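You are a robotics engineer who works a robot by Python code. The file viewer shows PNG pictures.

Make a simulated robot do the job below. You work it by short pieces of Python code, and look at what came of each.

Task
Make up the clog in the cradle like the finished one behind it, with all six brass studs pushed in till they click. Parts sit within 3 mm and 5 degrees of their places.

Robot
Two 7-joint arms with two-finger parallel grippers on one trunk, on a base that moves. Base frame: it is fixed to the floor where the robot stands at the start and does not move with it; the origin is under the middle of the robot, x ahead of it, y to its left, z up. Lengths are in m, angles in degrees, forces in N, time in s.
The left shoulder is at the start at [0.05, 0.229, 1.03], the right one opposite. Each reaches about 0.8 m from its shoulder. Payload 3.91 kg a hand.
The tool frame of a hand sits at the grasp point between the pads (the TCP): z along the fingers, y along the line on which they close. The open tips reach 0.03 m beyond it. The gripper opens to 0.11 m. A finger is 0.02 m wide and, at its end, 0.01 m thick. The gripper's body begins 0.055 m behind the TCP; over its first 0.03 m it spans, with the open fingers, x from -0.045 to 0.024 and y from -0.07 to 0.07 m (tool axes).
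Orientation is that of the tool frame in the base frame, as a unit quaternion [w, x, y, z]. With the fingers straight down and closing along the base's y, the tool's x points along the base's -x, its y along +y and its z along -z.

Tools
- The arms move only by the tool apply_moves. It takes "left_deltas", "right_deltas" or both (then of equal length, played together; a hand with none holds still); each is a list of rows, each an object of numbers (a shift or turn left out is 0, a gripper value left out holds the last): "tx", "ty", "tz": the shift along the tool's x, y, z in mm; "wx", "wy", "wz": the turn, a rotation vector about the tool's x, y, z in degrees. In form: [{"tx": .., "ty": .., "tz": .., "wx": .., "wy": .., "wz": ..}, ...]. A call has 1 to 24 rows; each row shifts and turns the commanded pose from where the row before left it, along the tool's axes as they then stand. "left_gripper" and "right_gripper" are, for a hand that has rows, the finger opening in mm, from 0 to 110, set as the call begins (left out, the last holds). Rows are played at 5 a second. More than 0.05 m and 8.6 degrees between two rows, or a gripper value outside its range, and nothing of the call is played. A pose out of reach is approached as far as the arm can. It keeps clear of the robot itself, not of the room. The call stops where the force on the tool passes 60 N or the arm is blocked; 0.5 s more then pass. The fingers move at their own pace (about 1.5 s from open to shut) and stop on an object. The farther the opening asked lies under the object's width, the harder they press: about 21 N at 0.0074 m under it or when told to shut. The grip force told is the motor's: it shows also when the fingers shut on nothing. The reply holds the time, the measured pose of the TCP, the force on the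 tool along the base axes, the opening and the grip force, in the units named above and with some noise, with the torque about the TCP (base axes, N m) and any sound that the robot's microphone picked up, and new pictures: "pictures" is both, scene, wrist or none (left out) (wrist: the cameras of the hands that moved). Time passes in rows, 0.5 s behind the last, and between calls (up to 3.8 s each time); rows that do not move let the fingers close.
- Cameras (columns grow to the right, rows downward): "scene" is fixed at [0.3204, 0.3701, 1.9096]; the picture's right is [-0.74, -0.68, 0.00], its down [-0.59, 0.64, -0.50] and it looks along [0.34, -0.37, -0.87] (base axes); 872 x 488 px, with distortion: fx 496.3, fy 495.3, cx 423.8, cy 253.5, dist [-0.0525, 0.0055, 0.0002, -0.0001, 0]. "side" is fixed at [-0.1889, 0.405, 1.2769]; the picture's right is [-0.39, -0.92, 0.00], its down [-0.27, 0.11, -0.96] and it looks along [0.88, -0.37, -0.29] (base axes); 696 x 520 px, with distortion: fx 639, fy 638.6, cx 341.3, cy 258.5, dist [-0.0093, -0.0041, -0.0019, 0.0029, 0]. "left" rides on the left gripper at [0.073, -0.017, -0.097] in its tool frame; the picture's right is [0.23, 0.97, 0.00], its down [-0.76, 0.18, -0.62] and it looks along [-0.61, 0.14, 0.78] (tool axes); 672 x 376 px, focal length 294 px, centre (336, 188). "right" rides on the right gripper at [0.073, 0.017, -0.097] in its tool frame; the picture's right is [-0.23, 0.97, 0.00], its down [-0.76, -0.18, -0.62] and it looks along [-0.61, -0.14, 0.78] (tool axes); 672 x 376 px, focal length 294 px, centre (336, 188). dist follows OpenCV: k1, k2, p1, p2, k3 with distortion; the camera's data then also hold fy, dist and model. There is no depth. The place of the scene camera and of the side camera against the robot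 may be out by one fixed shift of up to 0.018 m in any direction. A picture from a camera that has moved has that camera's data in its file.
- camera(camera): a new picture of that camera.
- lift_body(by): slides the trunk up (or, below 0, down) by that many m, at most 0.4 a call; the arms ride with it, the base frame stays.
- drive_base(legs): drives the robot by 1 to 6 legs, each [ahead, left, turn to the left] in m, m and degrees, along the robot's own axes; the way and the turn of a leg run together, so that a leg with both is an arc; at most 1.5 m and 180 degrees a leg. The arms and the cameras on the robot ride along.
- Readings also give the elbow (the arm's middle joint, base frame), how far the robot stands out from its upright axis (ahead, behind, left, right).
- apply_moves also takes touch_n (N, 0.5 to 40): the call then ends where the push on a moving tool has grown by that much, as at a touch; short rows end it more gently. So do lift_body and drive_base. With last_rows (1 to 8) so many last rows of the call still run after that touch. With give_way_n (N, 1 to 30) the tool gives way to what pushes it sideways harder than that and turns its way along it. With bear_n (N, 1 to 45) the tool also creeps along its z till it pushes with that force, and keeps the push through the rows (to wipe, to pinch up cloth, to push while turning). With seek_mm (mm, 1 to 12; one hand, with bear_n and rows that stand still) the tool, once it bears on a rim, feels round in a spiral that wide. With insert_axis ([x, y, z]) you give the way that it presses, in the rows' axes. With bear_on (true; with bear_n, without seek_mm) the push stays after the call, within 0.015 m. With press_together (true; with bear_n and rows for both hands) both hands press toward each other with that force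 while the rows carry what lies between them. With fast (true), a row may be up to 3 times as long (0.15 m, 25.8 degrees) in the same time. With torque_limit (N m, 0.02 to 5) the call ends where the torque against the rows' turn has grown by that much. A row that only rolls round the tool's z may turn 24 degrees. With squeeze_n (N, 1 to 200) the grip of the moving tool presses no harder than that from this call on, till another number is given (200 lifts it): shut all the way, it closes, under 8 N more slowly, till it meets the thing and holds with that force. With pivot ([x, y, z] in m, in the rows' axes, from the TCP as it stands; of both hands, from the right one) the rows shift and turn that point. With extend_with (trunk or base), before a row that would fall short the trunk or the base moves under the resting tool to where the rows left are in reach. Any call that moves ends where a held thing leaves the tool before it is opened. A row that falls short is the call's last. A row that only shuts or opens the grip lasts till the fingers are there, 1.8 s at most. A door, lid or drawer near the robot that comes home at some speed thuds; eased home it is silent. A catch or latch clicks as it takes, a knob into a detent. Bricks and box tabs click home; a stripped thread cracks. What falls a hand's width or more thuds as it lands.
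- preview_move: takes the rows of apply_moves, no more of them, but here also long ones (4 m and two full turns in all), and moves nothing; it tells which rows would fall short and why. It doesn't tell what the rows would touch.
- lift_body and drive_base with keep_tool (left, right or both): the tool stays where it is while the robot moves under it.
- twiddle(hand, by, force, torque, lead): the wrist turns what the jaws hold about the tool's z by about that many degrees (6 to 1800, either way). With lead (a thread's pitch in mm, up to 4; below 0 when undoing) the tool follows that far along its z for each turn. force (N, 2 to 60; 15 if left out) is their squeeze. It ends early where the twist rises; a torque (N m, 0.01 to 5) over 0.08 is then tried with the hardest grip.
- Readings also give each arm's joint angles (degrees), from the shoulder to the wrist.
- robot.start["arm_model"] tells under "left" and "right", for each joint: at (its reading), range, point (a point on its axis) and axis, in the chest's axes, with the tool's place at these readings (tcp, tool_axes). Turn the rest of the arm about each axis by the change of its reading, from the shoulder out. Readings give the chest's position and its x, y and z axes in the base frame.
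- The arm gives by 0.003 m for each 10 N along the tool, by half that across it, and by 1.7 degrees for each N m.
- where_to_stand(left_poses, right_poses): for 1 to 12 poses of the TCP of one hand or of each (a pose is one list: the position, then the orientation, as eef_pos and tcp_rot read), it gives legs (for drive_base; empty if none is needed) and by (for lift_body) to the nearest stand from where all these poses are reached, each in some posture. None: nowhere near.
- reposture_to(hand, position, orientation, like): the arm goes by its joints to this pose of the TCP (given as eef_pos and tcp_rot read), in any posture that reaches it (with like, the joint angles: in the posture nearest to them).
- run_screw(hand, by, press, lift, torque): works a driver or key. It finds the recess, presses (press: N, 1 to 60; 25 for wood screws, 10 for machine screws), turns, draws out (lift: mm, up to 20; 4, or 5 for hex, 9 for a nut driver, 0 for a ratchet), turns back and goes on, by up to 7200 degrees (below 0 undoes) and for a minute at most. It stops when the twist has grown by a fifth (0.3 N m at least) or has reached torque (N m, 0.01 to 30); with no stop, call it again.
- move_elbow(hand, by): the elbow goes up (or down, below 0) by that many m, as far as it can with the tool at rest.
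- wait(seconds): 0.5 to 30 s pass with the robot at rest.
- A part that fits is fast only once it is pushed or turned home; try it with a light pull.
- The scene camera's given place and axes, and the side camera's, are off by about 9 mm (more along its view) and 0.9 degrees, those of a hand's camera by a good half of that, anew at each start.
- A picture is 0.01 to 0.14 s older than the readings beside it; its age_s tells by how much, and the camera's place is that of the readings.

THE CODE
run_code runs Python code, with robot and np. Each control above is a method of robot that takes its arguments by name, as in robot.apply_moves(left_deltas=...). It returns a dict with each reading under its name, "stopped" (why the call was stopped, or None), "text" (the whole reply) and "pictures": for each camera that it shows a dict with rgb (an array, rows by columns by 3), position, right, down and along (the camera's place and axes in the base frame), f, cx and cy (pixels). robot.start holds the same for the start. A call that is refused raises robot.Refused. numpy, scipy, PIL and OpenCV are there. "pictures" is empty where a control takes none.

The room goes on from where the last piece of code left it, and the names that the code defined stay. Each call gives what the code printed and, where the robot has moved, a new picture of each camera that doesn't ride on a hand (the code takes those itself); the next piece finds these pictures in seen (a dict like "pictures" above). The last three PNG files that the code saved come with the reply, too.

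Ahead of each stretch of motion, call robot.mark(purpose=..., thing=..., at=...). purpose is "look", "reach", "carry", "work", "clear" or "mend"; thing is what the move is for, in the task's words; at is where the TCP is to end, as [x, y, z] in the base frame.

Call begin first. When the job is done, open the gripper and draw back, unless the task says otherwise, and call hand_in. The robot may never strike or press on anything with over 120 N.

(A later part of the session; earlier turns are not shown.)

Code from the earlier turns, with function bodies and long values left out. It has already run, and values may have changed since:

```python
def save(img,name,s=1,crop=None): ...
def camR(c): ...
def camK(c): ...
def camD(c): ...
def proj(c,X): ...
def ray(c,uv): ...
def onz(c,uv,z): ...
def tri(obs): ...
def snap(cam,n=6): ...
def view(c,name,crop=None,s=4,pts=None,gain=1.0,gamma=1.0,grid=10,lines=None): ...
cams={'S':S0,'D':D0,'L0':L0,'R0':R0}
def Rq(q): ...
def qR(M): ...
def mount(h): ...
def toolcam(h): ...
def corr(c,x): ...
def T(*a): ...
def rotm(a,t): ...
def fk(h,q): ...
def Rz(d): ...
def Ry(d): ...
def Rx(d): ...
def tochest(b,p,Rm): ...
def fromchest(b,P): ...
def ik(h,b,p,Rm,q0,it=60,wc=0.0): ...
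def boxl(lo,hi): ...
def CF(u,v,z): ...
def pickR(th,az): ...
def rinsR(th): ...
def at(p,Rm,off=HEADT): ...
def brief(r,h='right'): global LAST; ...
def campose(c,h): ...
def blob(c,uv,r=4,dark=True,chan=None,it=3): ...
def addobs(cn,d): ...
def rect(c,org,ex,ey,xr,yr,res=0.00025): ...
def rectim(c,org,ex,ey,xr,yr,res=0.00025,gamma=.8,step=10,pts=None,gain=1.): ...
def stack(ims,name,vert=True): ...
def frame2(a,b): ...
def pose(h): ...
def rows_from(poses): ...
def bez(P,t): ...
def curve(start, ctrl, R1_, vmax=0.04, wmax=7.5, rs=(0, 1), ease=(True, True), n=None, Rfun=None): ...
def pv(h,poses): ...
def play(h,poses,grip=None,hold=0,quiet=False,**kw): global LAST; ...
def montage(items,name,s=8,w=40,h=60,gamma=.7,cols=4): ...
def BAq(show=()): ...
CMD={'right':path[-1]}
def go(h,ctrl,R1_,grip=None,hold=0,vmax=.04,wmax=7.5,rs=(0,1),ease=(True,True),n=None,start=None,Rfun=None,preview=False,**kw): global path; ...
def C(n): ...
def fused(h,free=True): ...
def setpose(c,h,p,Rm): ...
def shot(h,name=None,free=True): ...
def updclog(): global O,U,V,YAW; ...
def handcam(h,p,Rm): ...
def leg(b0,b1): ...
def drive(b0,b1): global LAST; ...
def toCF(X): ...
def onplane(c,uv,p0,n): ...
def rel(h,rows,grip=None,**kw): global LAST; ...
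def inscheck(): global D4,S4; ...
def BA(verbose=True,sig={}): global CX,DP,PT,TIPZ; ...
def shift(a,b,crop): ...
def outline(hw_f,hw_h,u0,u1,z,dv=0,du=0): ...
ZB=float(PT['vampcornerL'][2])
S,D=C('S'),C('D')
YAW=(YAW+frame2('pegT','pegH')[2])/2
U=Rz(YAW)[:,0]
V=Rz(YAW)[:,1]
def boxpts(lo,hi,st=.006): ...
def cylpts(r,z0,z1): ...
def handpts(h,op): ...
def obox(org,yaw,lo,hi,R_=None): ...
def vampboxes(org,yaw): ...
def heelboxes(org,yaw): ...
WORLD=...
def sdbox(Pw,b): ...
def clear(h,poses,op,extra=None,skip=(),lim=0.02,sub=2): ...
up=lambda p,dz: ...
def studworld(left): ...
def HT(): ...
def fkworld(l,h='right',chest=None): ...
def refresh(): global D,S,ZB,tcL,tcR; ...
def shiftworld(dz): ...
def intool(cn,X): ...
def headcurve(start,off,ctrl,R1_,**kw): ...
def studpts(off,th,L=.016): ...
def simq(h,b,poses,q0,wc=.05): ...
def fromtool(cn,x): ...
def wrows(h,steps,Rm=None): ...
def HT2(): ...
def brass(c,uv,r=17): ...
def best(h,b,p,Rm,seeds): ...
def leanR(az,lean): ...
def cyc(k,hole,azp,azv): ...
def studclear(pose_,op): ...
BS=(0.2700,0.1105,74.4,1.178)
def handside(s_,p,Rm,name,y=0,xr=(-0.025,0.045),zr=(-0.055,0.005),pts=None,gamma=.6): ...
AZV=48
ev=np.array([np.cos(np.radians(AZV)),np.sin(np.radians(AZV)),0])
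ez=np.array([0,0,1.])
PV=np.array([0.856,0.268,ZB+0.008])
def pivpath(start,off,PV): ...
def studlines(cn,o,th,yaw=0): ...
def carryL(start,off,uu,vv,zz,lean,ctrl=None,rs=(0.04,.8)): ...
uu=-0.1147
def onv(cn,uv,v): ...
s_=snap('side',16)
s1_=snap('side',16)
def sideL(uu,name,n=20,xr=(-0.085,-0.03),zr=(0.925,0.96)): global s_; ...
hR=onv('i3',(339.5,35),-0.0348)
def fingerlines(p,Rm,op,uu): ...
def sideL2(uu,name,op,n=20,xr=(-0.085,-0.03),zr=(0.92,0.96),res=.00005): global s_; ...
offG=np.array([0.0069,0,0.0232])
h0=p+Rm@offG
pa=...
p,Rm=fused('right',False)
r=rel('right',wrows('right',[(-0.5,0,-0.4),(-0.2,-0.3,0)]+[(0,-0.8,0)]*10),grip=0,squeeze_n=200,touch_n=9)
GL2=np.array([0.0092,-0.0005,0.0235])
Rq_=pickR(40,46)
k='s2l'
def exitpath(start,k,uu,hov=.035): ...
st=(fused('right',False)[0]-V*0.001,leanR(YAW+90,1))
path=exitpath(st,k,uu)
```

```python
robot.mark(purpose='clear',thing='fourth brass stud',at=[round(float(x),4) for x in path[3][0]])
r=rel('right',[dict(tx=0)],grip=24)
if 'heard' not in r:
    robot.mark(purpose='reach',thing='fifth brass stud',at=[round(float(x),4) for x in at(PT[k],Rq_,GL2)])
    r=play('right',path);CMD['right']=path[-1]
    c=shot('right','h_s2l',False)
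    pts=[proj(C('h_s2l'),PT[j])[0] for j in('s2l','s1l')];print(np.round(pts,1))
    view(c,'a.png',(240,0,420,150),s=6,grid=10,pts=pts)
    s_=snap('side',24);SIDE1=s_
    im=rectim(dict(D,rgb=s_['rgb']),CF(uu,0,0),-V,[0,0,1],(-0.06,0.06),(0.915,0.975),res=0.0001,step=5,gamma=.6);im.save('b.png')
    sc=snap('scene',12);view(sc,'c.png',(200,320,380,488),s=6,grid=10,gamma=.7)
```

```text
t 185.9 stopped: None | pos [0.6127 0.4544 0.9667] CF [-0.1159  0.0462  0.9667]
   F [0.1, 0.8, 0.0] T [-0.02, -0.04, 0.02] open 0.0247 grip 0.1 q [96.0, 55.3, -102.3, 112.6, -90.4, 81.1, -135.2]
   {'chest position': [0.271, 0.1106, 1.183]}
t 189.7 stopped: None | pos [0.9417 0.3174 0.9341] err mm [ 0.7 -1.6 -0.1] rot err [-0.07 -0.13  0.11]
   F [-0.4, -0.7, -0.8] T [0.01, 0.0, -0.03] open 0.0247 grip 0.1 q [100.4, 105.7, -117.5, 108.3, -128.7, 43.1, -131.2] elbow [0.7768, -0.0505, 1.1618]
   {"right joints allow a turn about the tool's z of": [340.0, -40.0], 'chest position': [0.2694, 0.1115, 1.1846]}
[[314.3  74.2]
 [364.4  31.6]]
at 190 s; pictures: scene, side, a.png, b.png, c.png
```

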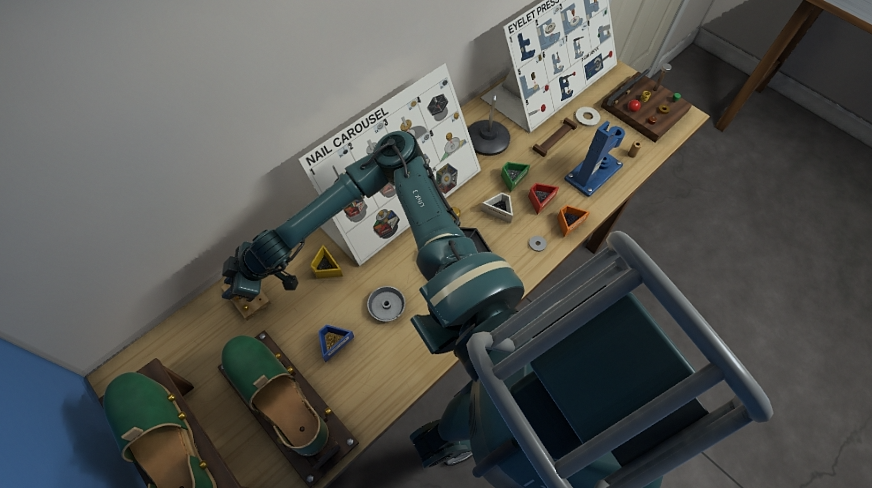

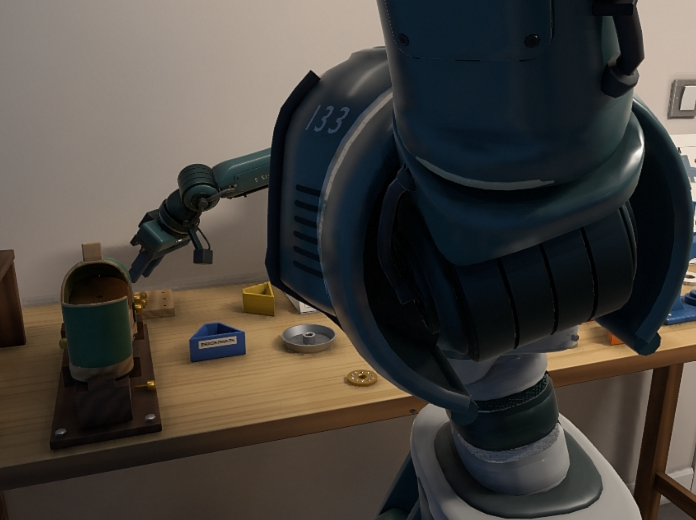

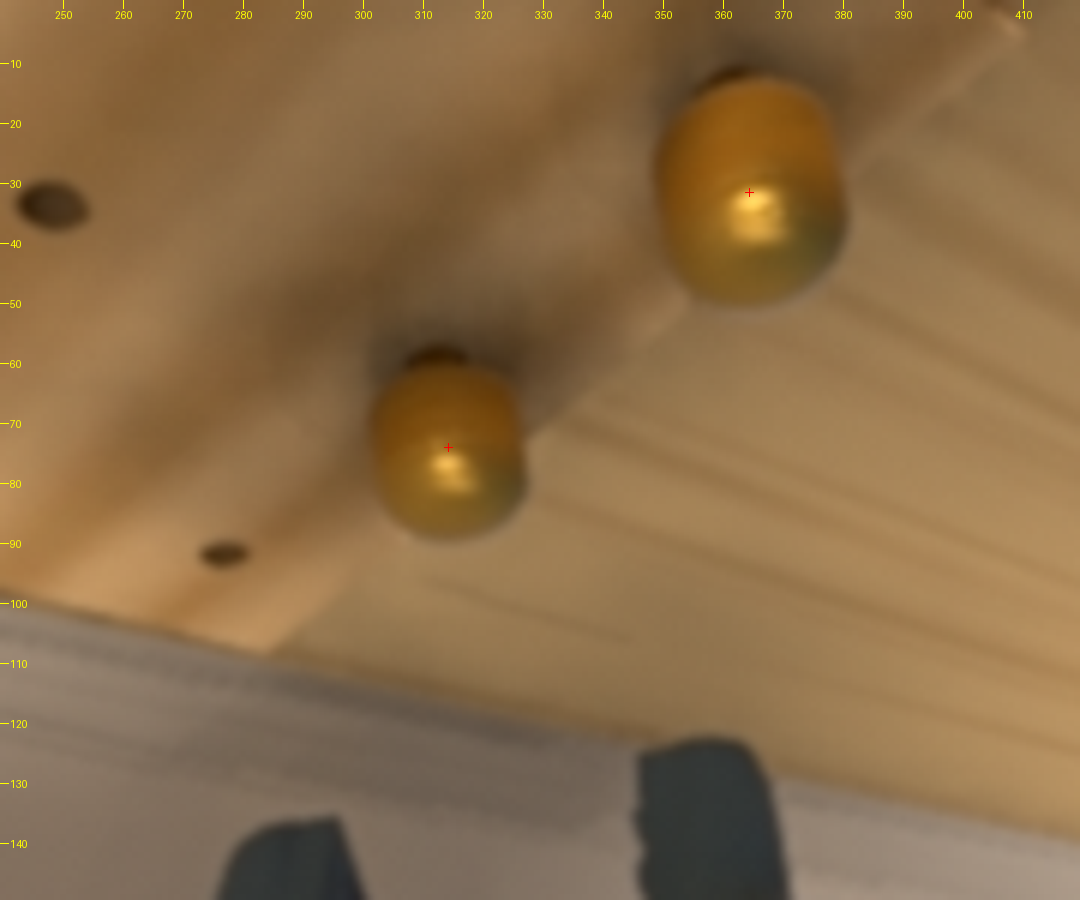

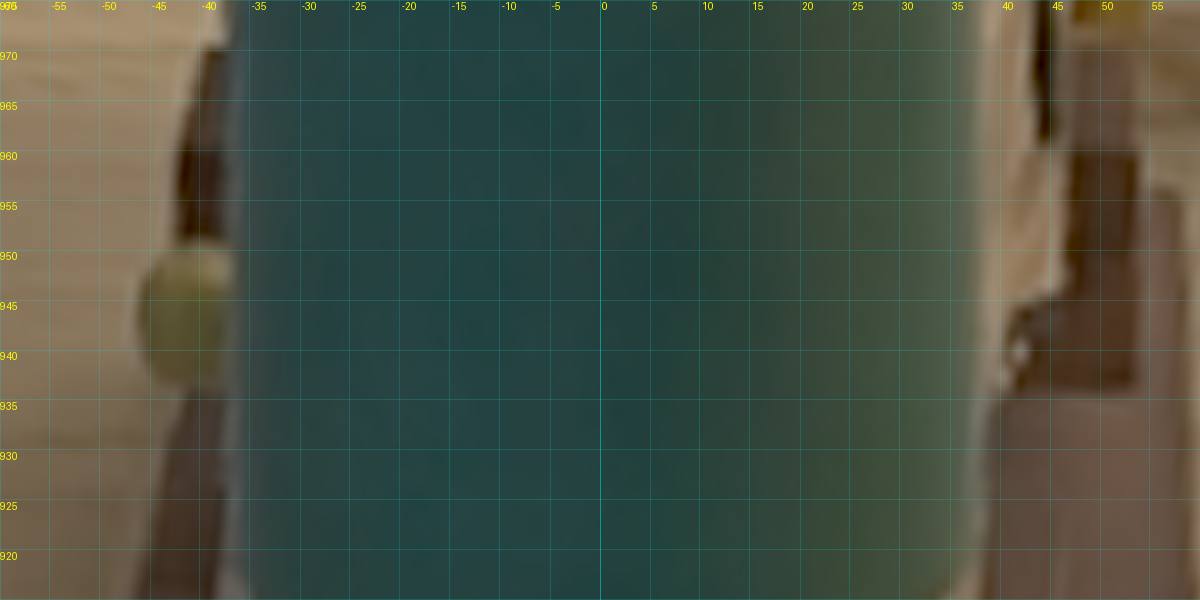

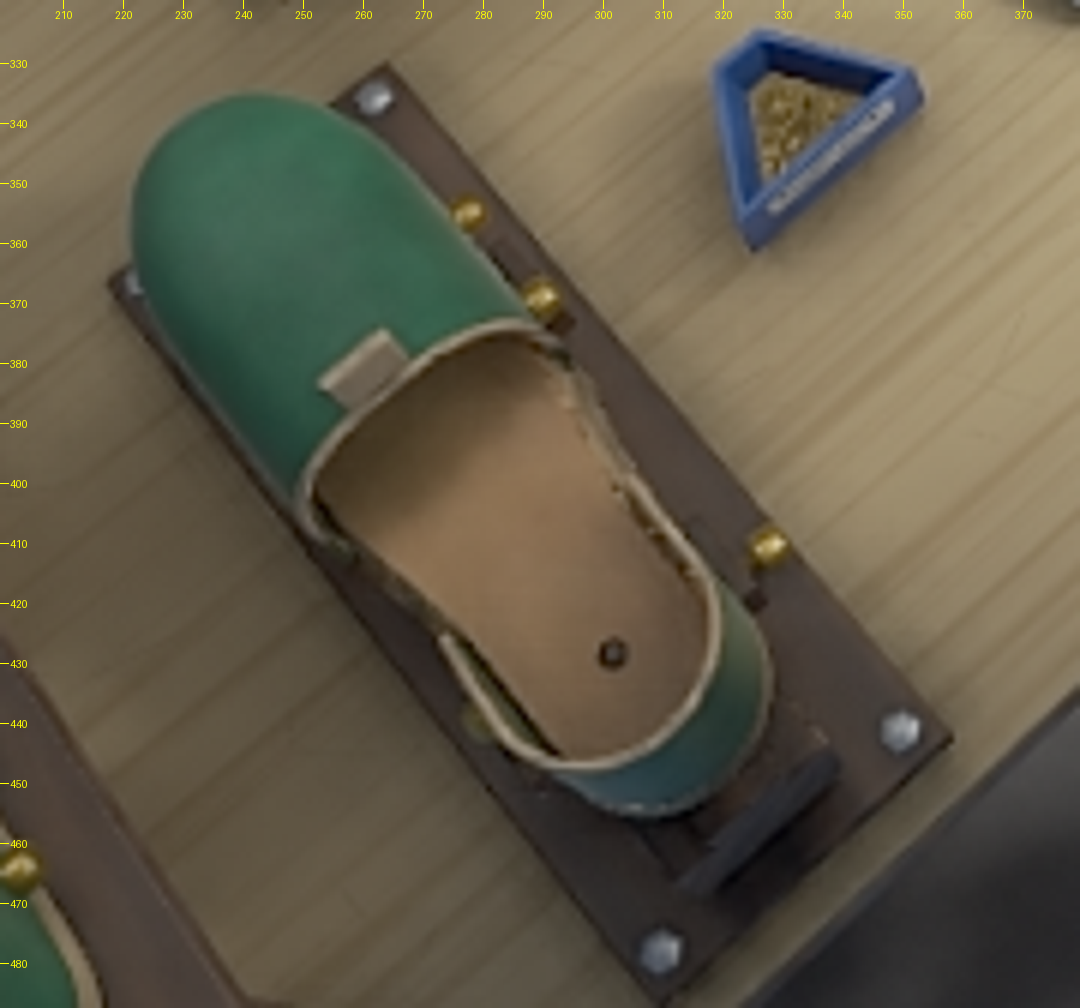

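```python
addobs('h_s2l',{'s2l':(314.2,74.7),'s1l':(364.7,31.7)})
BAq(('s2l',));refresh()
x=intool('h_s2l',PT['s2l']);Rn=fused('right',False)[1];d=Rn@(x-GL2);print(x,d)
p0=CMD['right'][0]
r=go('right',[p0+np.array([d[0],d[1],-0.01]),p0+d],Rq_,n=6,ease=(True,True),hold=1)
c=shot('right','g_s2l',False)
tp=proj(C('g_s2l'),fromtool('g_s2l',GL2))[0];print(tp,intool('g_s2l',PT['s2l']))
view(c,'a.png',(260,90,400,190),s=7,grid=10,pts=[tp])
```

```text
scene [-8.37  0.27  9.74] [ 0.93 -0.04  0.5 ] sd [2.67 3.87 1.18] [0.18 0.12 0.07]
side [-11.51   4.84   8.82] [ 0.2   0.07 -0.03] sd [1.46 2.11 0.95] [0.1  0.07 0.08]
left [-0.74  3.66  5.48] [0.35 0.48 0.3 ] sd [0.33 0.61 0.7 ] [0.09 0.09 0.09]
right [  4.96   1.61 -10.82] [ 0.43 -0.43  0.31] sd [0.22 0.59 0.55] [0.08 0.06 0.05]
tipz 0.02776 0.00078 cost 56.5 [[0.0, -0.1], [0.5, 0.0], [-0.3, 0.1], [-0.2, -0.2]] [[-0.0, 0.1], [0.2, -0.4], [-0.1, 1.3], [0.1, -1.0], [0.1, 0.1], [0.4, 0.3], [-1.1, 0.1], [-0.2, 0.2], [0.4, -0.3], [0.5, 0.0], [-0.7, 0.2]] [[1.1, -0.1], [0.3, -0.2], [-0.1, -0.8], [-0.5, -0.9]]
s2l [0.947  0.3245 0.8752] [0.6 0.4 0.7] {'S': [-0.3, -0.1], 'D': [-0.1, 0.1], 'R1': [0.0, -0.1], 'L1': [0.1, -0.0], 'R13': [0.1, -0.3], 'R20': [0.1, 0.0], 'R21': [-0.5, 0.2], 'R23': [-1.0, 0.1], 'h_s3r': [0.0, 0.0], 'h_s3l': [0.1, -0.1], 'h_s1r': [-0.0, 0.0], 'g_s1r': [-0.3, 0.8], 'h_s2l': [0.1, -0.2]}
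[0.0302 0.0013 0.0504] [-0.0004  0.0022 -0.0341]
t 191.3 stopped: None | pos [0.9409 0.3203 0.8987] err mm [ 0.3 -1.  -1.3] rot err [-0.03 -0.1   0.25]
   F [0.3, 0.0, 0.3] T [-0.02, -0.01, 0.0] open 0.0247 grip 0.1 q [98.5, 102.3, -122.9, 105.6, -134.7, 37.4, -123.5] elbow [0.7882, -0.036, 1.1642]
   {"right joints allow a turn about the tool's z of": [310.0, -50.0], 'chest position': [0.2694, 0.1116, 1.1846]}
[318.9137 135.3233] [ 0.0097 -0.0016  0.0238]
at 191 s; pictures: scene, side, a.png
```

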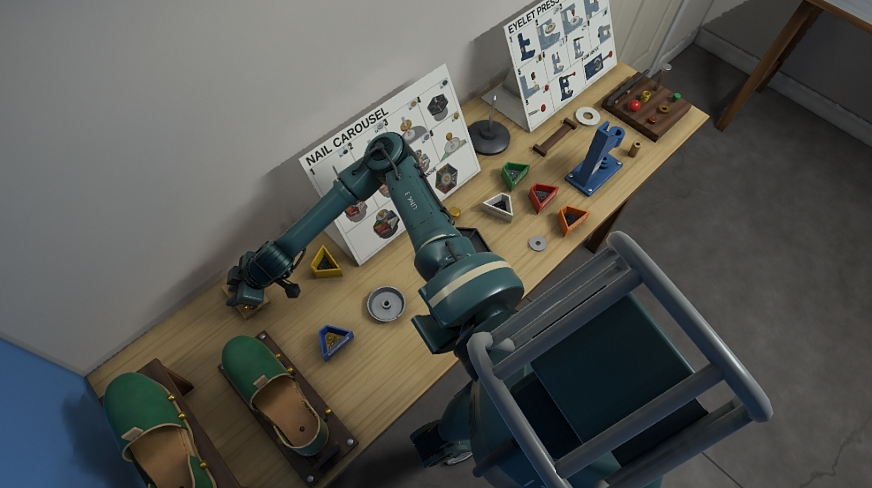

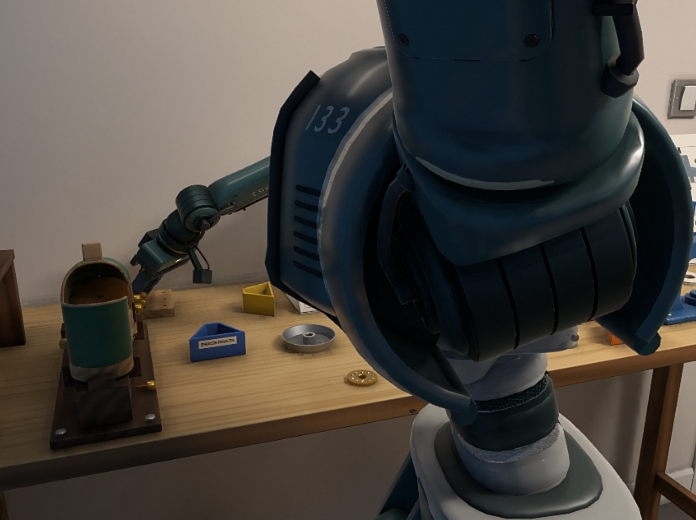

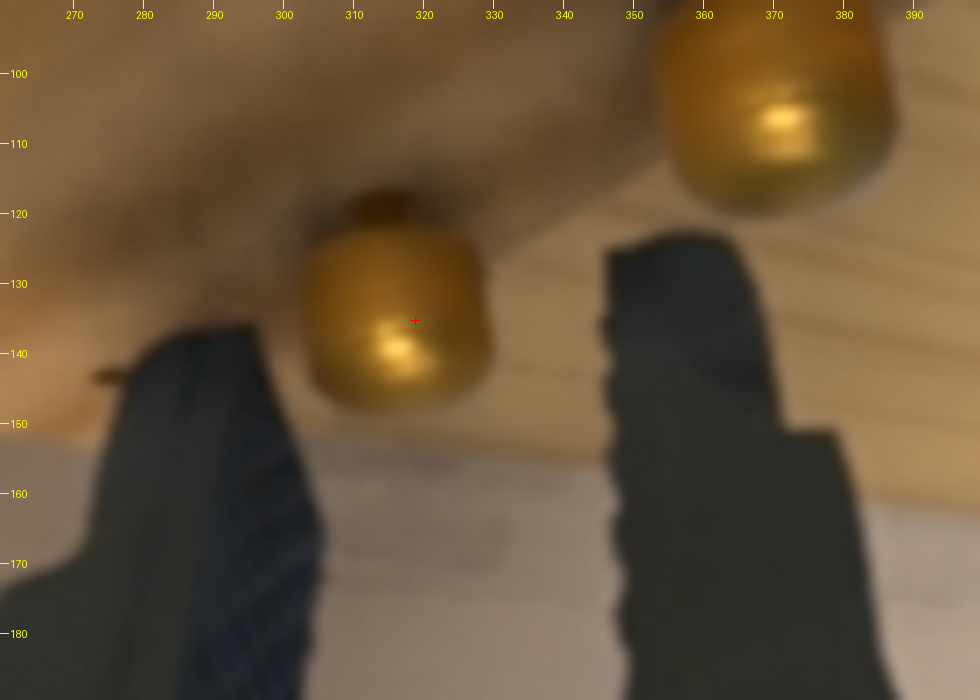

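```python
p0=CMD['right'][0]
r=go('right',[p0+Rq_@np.array([0.0007,-0.0012,0.0002])],Rq_,n=1,grip=0,hold=4,squeeze_n=8)
c=shot('right','g_s2l2',False)
print(intool('g_s2l2',PT['s2l']))
view(c,'a.png',(260,90,400,190),s=7,grid=10,pts=[tp])
```

```text
t 192.6 stopped: None | pos [0.9413 0.3196 0.901 ] err mm [ 0.1 -0.5  1.6] rot err [-0.04 -0.15  0.12]
   F [-0.4, 0.6, -0.3] T [0.01, 0.02, 0.0] open 0.0127 grip 6.9 q [98.4, 102.5, -122.8, 105.5, -134.5, 37.2, -123.8] elbow [0.7862, -0.036, 1.1645]
   {"right joints allow a turn about the tool's z of": [310.0, -50.0], 'chest position': [0.2694, 0.1116, 1.1846]}
[ 0.0102 -0.0013  0.0239]
at 193 s; pictures: scene, side, a.png
```

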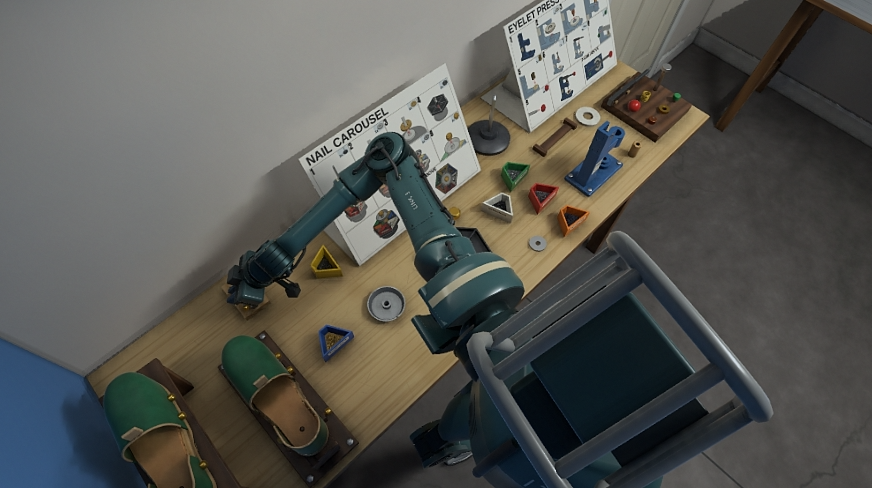

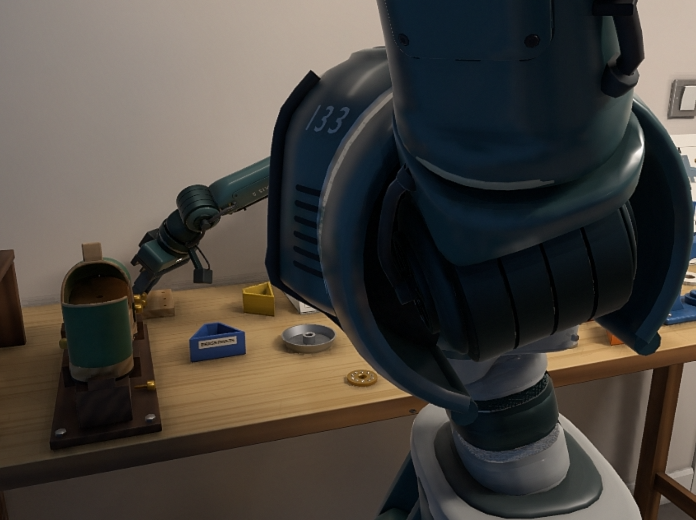

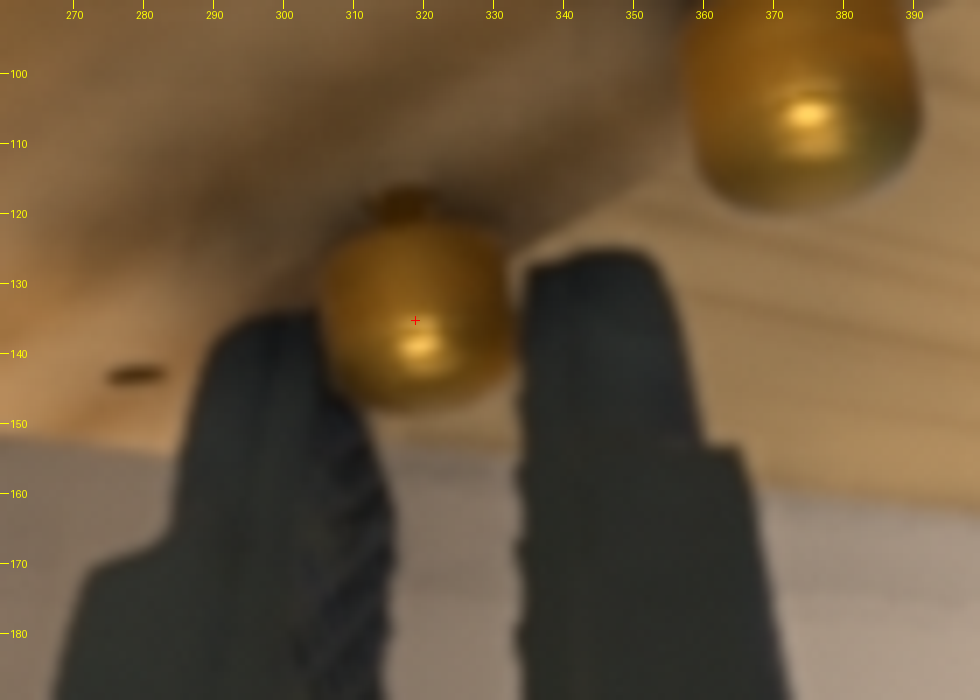

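```python
off=np.array([0.0097,-0.0005,0.0238])
Rv=leanR(AZV,22)
CMD['right']=(fused('right',False)[0],Rq_)
def pivpath(start,off,PV,hi=.045):
    h0=start[0]+start[1]@off
    lift=headcurve(start,off,[up(h0,.022)],start[1],n=4,ease=(True,False))
    A_=PV-ev*.034+ez*.0165
    tr=headcurve(lift[-1],off,[up(h0,hi),A_+ez*(hi-.002)-ev*.002,A_+ez*.004-ev*.006,A_],Rv,vmax=.026,wmax=5,ease=(False,False))
    dr=headcurve(tr[-1],off,[PV-ev*.006+ez*.012,PV+ez*.001],Rv,n=8,ease=(False,True))
    return lift+tr[1:],dr
pa,dr=pivpath(CMD['right'],off,PV,.05);print(len(pa)-1,len(dr)-1)
studworld(['s1l'])
clear('right',pa[3:],13,extra=studpts(off,40));clear('right',dr,13)
print(np.round([p+R_@off for p,R_ in pa],3))
```

```text
11 8
clearance mm (row): {'fing-studs': (np.float64(17.9), 0.0), 'load-bench': (np.float64(4.1), 8.0), 'load-block': (np.float64(6.6), 0.0), 'load-studs': (np.float64(15.6), 2.0)}
clearance mm (row): {'fing-bench': (np.float64(5.4), 8.0), 'fing-block': (np.float64(10.3), 8.0)}
[[0.947 0.325 0.876]
 [0.947 0.325 0.878]
 [0.947 0.325 0.883]
 [0.947 0.325 0.89 ]
 [0.947 0.325 0.898]
 [0.932 0.314 0.911]
 [0.912 0.3   0.914]
 [0.892 0.285 0.914]
 [0.873 0.271 0.91 ]
 [0.854 0.257 0.903]
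 [0.837 0.245 0.89 ]
 [0.833 0.243 0.875]]
at 193 s; pictures: none, as the robot has not moved
```

```python
robot.mark(purpose='work',thing='fifth brass stud, tip it over on the bench so that it lies across the fingers',at=[round(float(x),4) for x in dr[-1][0]])
path=pa+dr[1:]
r=play('right',path);CMD['right']=path[-1]
if not r['stopped']:
    c=shot('right','p5b',False);view(c,'a.png',(280,85,360,165),s=9,grid=10,gamma=.7)
    r=rel('right',wrows('right',[(0,0,-1)]*7,Rv),touch_n=4)
c=shot('right','p5c',False)
s_=snap('side',20);p,Rm=fused('right',False);print('head z',(p+Rm@off)[2]-ZB)
view(c,'b.png',(280,85,360,165),s=11,grid=10,gamma=.7)
handside(s_,p,Rm,'c.png',pts=[(off[0],-off[2]),(off[0]+.021,-off[2])])
```

```text
t 196.8 stopped: None | pos [0.8573 0.27   0.8841] err mm [ 1.6  1.6 -1.5] rot err [-0.23  0.19 -0.04]
   F [-0.3, 0.9, 1.6] T [-0.01, 0.0, 0.06] open 0.0129 grip 7.1 q [97.5, 108.3, -120.4, 117.4, -119.7, 54.4, -134.4] elbow [0.7692, -0.0617, 1.1649]
   {"right joints allow a turn about the tool's z of": [340.0, -40.0], 'chest position': [0.2705, 0.1116, 1.1853]}
t 198.7 stopped: stopped in row 7 (right hand): the force on the tool changed by as much as was asked; the commanded pose now lies on the row's line, as far along as the tool got | pos [0.8568 0.268  0.8822] CF [ 0.1403 -0.1233  0.8822]
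   F [0.1, -0.6, 0.6] T [0.01, 0.01, 0.01] open 0.0128 grip 6.8 q [97.1, 108.2, -120.5, 117.4, -120.0, 53.9, -134.0]
   {'chest position': [0.2704, 0.1116, 1.1851]}
head z 0.005749970732288889
at 199 s; pictures: scene, side, a.png, b.png, c.png
```

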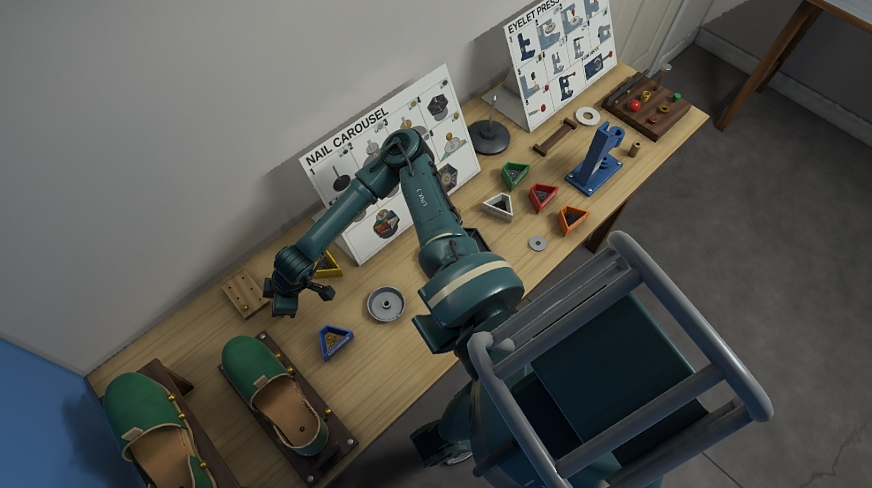

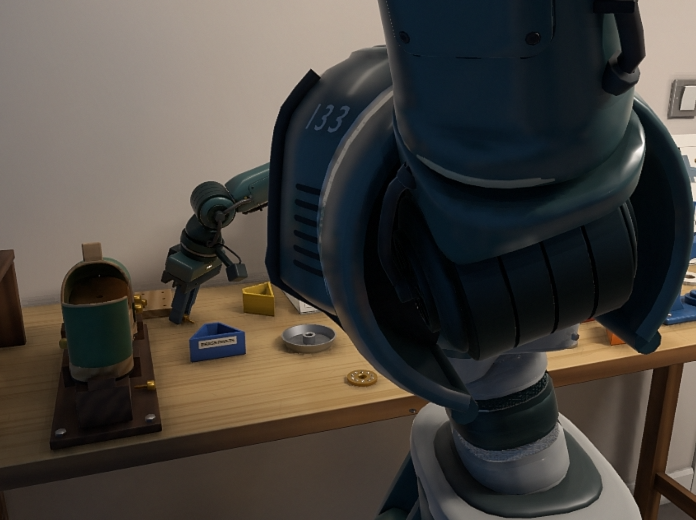

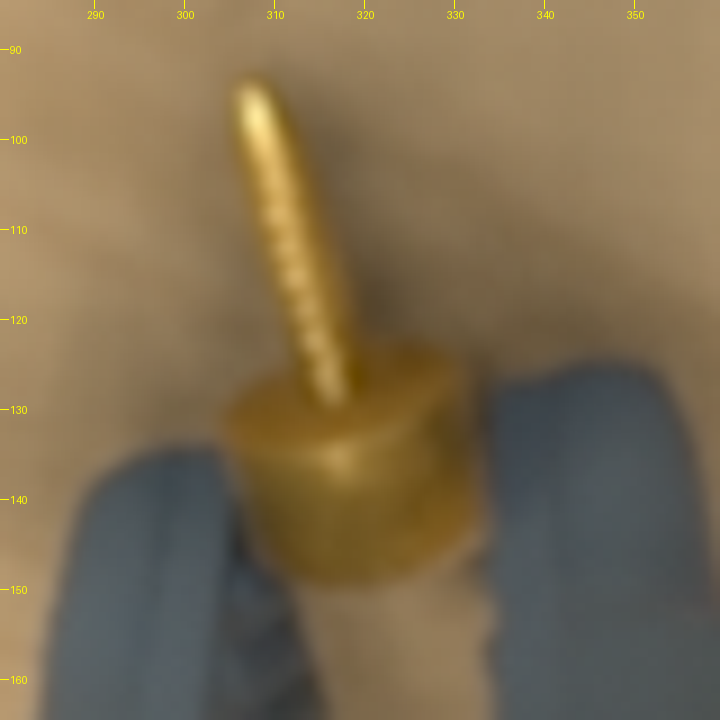

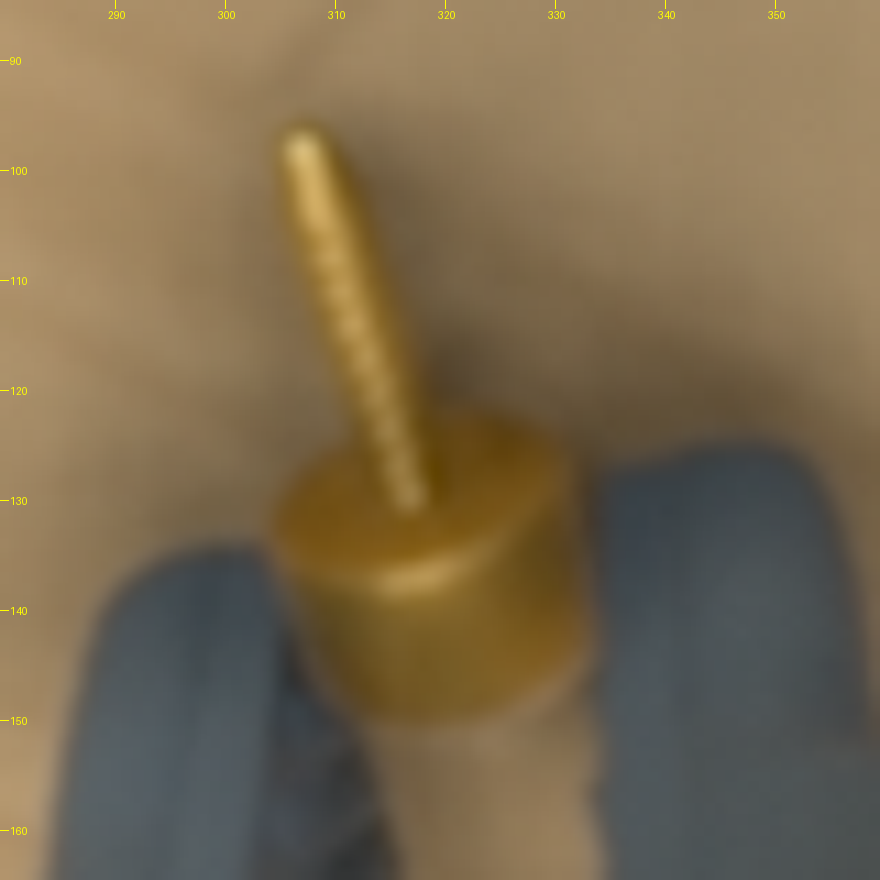

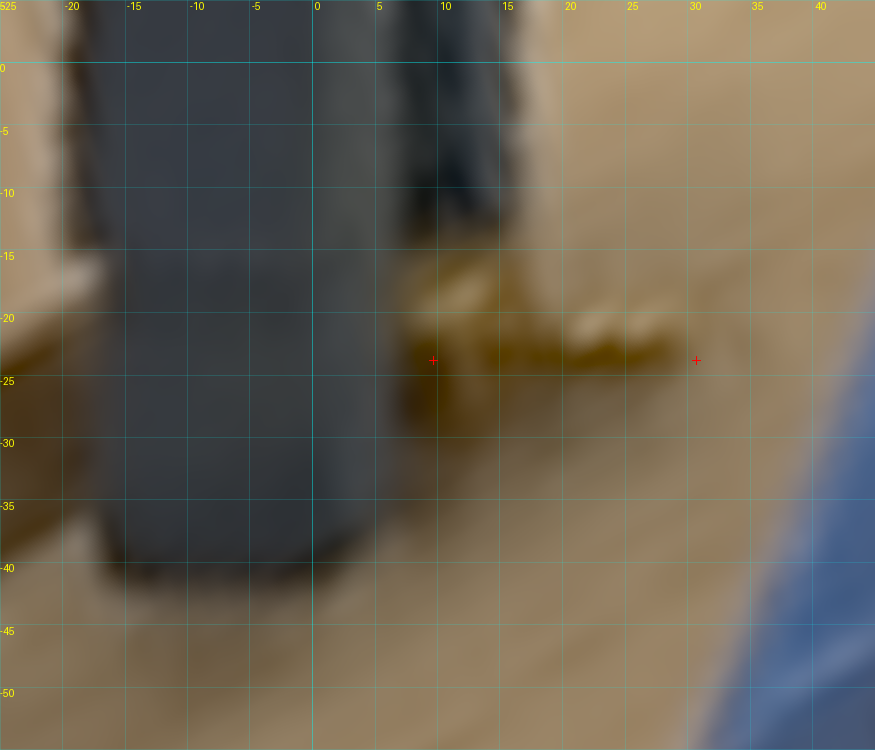

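```python
def rayz(cn,uv,z):
    cc=C(cn);a0=intool(cn,cc['position']);d=intool(cn,cc['position']+ray(cc,uv))-a0;return a0+d*(z-a0[2])/d[2]
print('face',rayz('p5c',(317.7,129.5),.0225),'tip',rayz('p5c',(306.8,95.8),.0225))
print('tab top',toCF(onplane(D,(90,242.5),CF(-0.036,0,0),U)),toCF(onplane(D,(90,242.5),CF(-0.042,0,0),U)),'camera low corner',toCF(onplane(D,(96.5,255),CF(-0.144,0,0),U)),toCF(onplane(D,(96.5,255),CF(-0.132,0,0),U)))
off=np.array([0.0079,-0.0003,0.0225])
uu=-0.0207;vv=0.0465+0.0048+0.021
CMD['right']=(fused('right',False)[0]-ez*0.0005,Rv)
h0=CMD['right'][0]+Rv@off
RL=leanR(YAW+90,0.5)
path=headcurve(CMD['right'],off,[up(h0,.12),h0+np.array([-.01,.05,.24]),CF(uu+.05,vv+.02,1.12),CF(uu,vv+.002,.9437+.1),CF(uu,vv,.9437)],RL,vmax=.034,wmax=7,rs=(0.04,.85),ease=(True,True))
print(len(path)-1);print(np.round([np.r_[toCF(p+R_@off),np.degrees(np.arccos(-R_[2,2]))] for p,R_ in path[5:]],3))
clear('right',path[1:],13,extra=studpts(off,90,.015),sub=3);pv('right',path)
o=simq('right',BS,path,LAST['right_joint angles']);print([np.round(x[0]).astype(int).tolist() for x in o[::2]])
```

```text
face [ 0.0129 -0.0001  0.0225] tip [ 0.0302 -0.0006  0.0225]
tab top [-0.036   0.0009  1.0473] [-0.042   0.0006  1.0488] camera low corner [-0.144  -0.0107  1.0596] [-0.132  -0.0101  1.0562]
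17
[[ 0.13  -0.096  0.979 18.437]
 [ 0.121 -0.08   1.006 16.8  ]
 [ 0.11  -0.061  1.029 14.951]
 [ 0.097 -0.039  1.047 12.912]
 [ 0.081 -0.015  1.061 10.705]
 [ 0.062  0.009  1.068  8.352]
 [ 0.041  0.033  1.067  5.904]
 [ 0.02   0.054  1.056  3.524]
 [ 0.001  0.067  1.034  1.558]
 [-0.012  0.072  1.005  0.5  ]
 [-0.019  0.073  0.974  0.5  ]
 [-0.021  0.073  0.953  0.5  ]
 [-0.021  0.072  0.944  0.5  ]]
clearance mm (row): {'fing-bench': (np.float64(11.2), 0.0), 'fing-block': (np.float64(11.7), 0.0), 'load-bench': (np.float64(8.1), 0.0), 'load-vamp': (np.float64(6.4), 16.0), 'body-model': (np.float64(10.3), 16.0), 'load-sole': (np.float64(9.7), 16.0), 'body-mstud': (np.float64(5.3), 15.333333333333334), 'cam-vamp': (np.float64(2.9), 16.0), 'wrist-model': (np.float64(17.0), 16.0)}
17 rows; every row is in reach
[[94, 109, -117, 118, -119, 54, -134], [89, 110, -107, 120, -115, 57, -136], [88, 109, -94, 121, -105, 69, -143], [89, 102, -83, 117, -97, 82, -147], [91, 90, -76, 111, -93, 94, -150], [94, 77, -75, 104, -90, 101, -152], [94, 65, -79, 97, -89, 102, -155], [91, 60, -84, 95, -89, 96, -157], [87, 60, -88, 97, -92, 89, -155]]
at 199 s; pictures: scene, side
```

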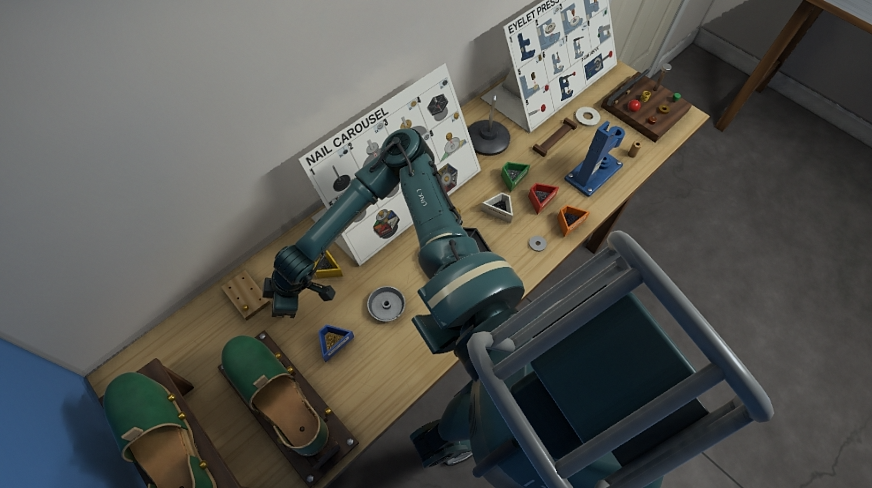

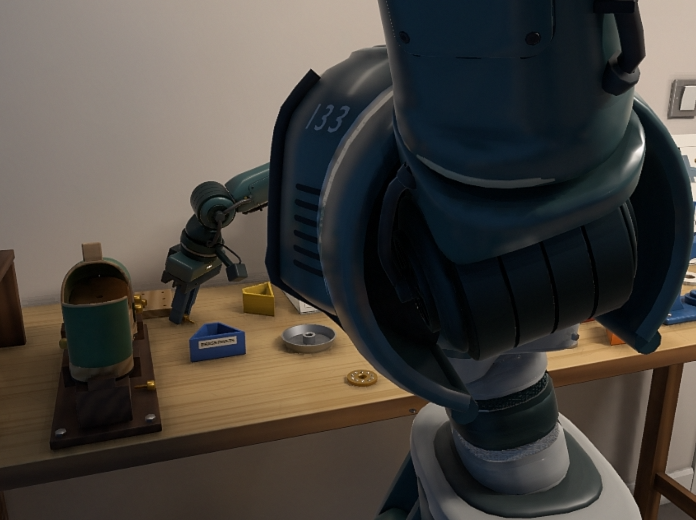

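```python
vv=0.0733;zz=0.9437+0.0012
path=headcurve(CMD['right'],off,[up(h0,.12),h0+np.array([-.01,.05,.24]),CF(uu+.05,vv+.02,1.12),CF(uu,vv+.001,zz+.1),CF(uu,vv,zz)],RL,vmax=.034,wmax=7,rs=(0.04,.85),ease=(True,True))
robot.mark(purpose='carry',thing='fifth brass stud, to the rear left hole of the vamp',at=[round(float(x),4) for x in at(CF(uu,.0515,.9437),RL,off)])
r=play('right',path,grip=0,squeeze_n=200,hold=1);CMD['right']=path[-1] if not r['stopped'] else pose('right')
c=shot('right','i5',False)
view(c,'a.png',s=1.8,grid=50,gamma=.8)
sideL2(uu,'b.png',12.5,n=30,xr=(-0.095,-0.04),zr=(0.925,0.965))
im=rectim(dict(D,rgb=s_['rgb']),CF(uu,0,0),-V,[0,0,1],(-0.075,0.06),(0.925,0.965),res=0.0001,step=5,gamma=.6);im.save('c.png')
```

```text
t 202.5 stopped: None | pos [0.7082 0.4835 0.9659] err mm [-1.5  0.8 -1.6] rot err [-0.02 -0.21  0.06]
   F [0.9, -0.5, 0.0] T [-0.04, 0.02, 0.0] open 0.0122 grip 21.5 q [93.1, 58.7, -99.3, 96.4, -89.6, 82.8, -154.6] elbow [0.7968, 0.1977, 1.1919]
   {"right joints allow a turn about the tool's z of": [320.0, -10.0], 'chest position': [0.2706, 0.1117, 1.1856]}
at 203 s; pictures: scene, side, a.png, b.png, c.png
```

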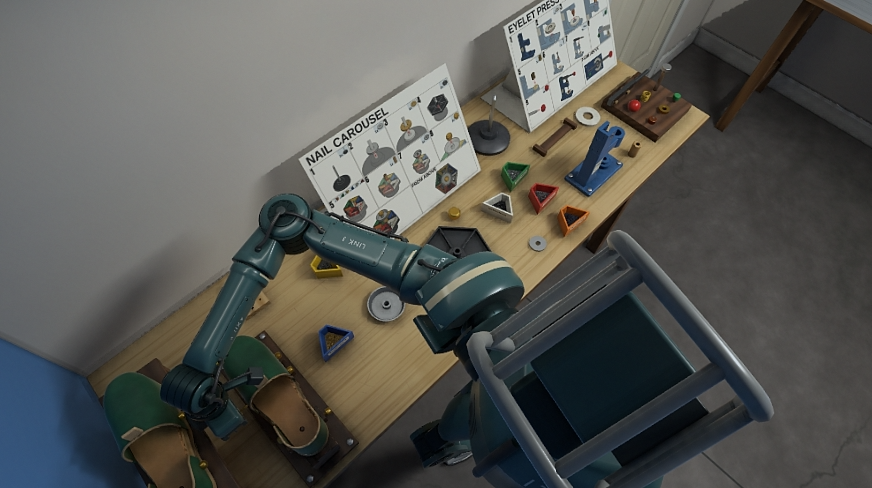

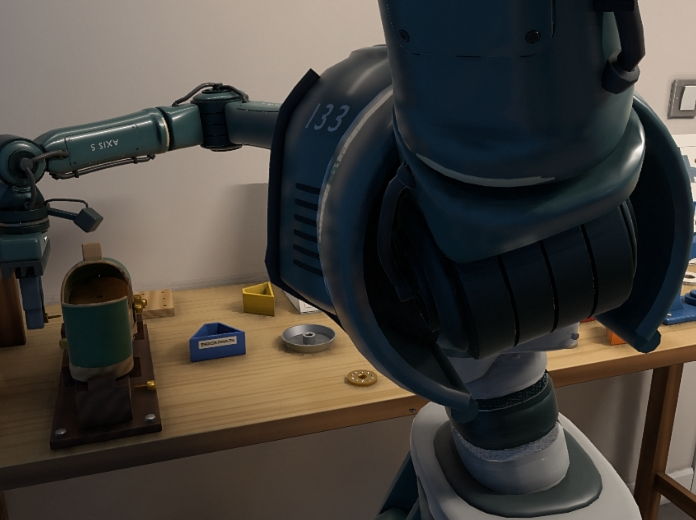

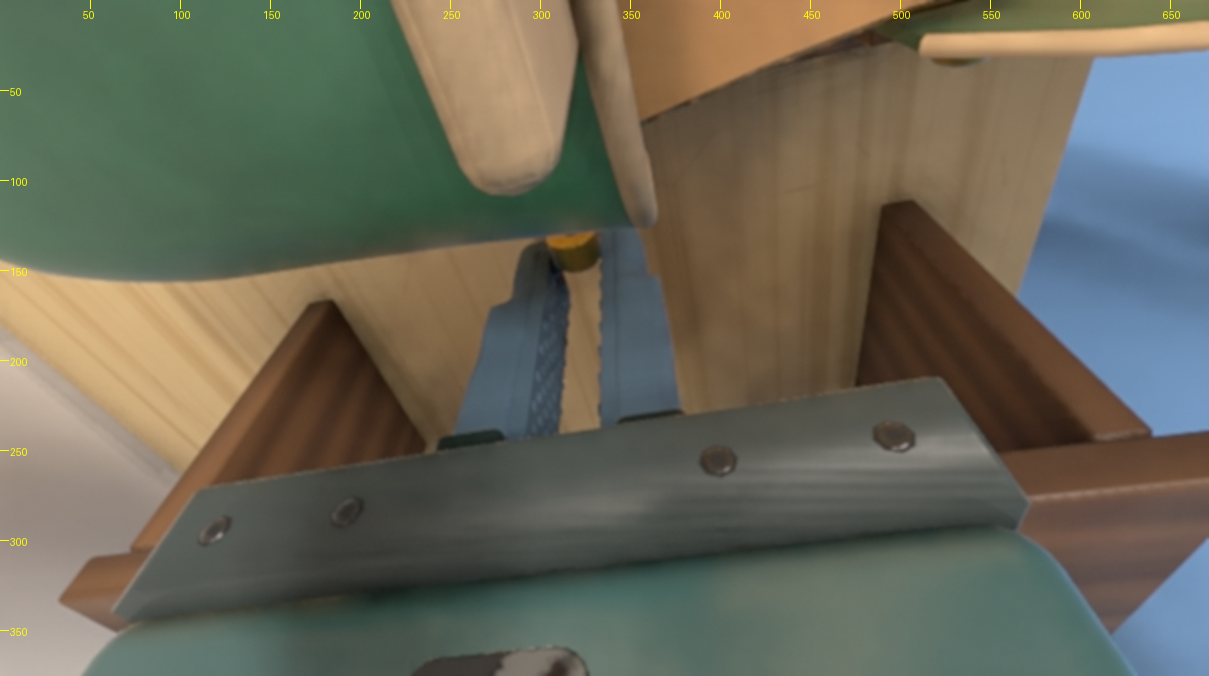

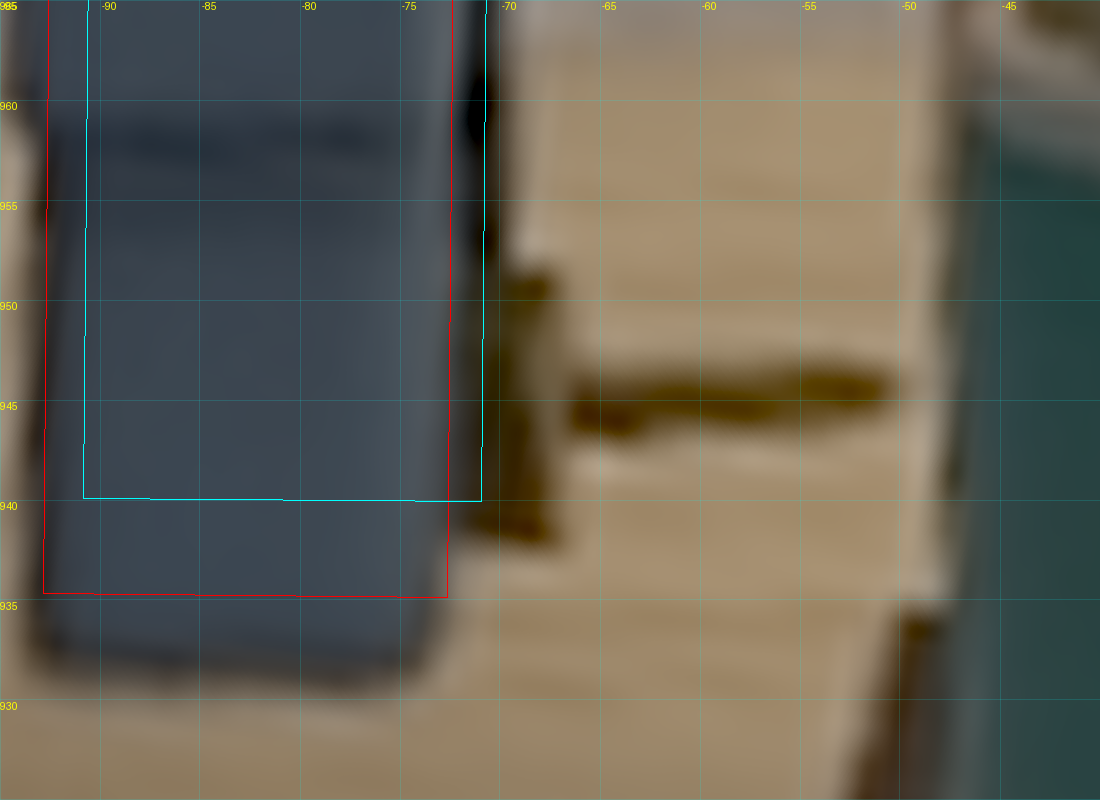

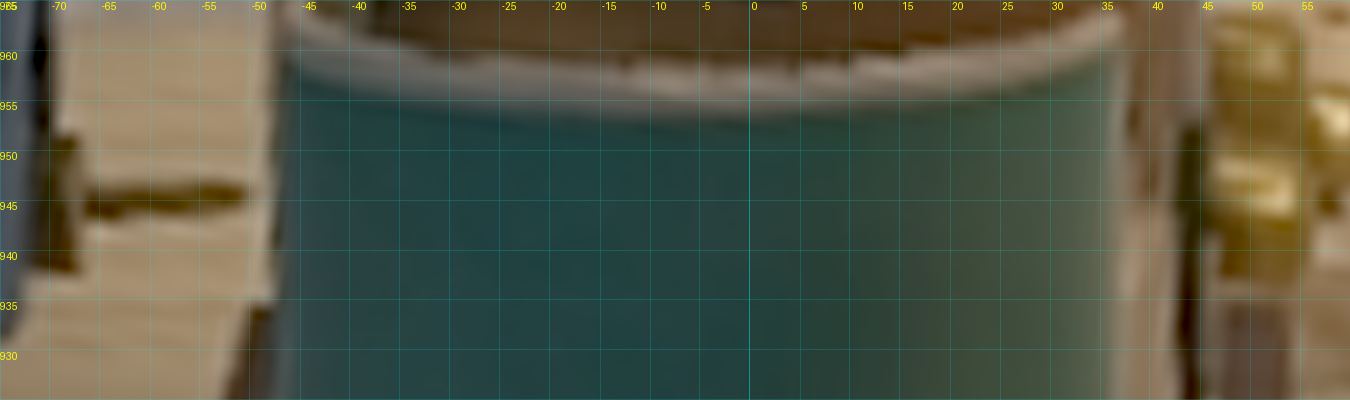

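```python
view(cams['i5'],'a.png',(290,0,400,160),s=6,grid=10,gamma=.8)
cn='i5';print('cam',toCF(C(cn)['position']))
offT=np.array([0.030,-0.0006,0.0217]);print('tip',toCF(fromtool(cn,offT)),'head',toCF(fromtool(cn,off)))
for uv,z in(((331.5,5),1.021),((340,50),1.014),((349,95),1.003),((356,120),.99)):print(toCF(onz(C(cn),uv,z)),toCF(onz(C(cn),uv,z-.005)))
print('heel cap',toCF(onz(C(cn),(516,25),hR[2])))
# the rim's place as the right hand camera saw it from the right side, against the rear right stud
cn='i2b'
view(cams[cn],'b.png',(170,0,350,160),s=5,grid=10,gamma=.8)
```

```text
cam [-0.0458  0.0031  1.0716]
tip [-0.0217  0.0515  0.944 ] head [-0.022   0.0736  0.9434]
[-0.0437  0.0096  1.021 ] [-0.0435  0.0102  1.016 ]
[-0.0433  0.0177  1.014 ] [-0.0431  0.019   1.009 ]
[-0.0429  0.0308  1.003 ] [-0.0427  0.0329  0.998 ]
[-0.0429  0.0442  0.99  ] [-0.0427  0.0467  0.985 ]
heel cap [-0.0973  0.0346  0.9668]
at 203 s; pictures: a.png, b.png
```

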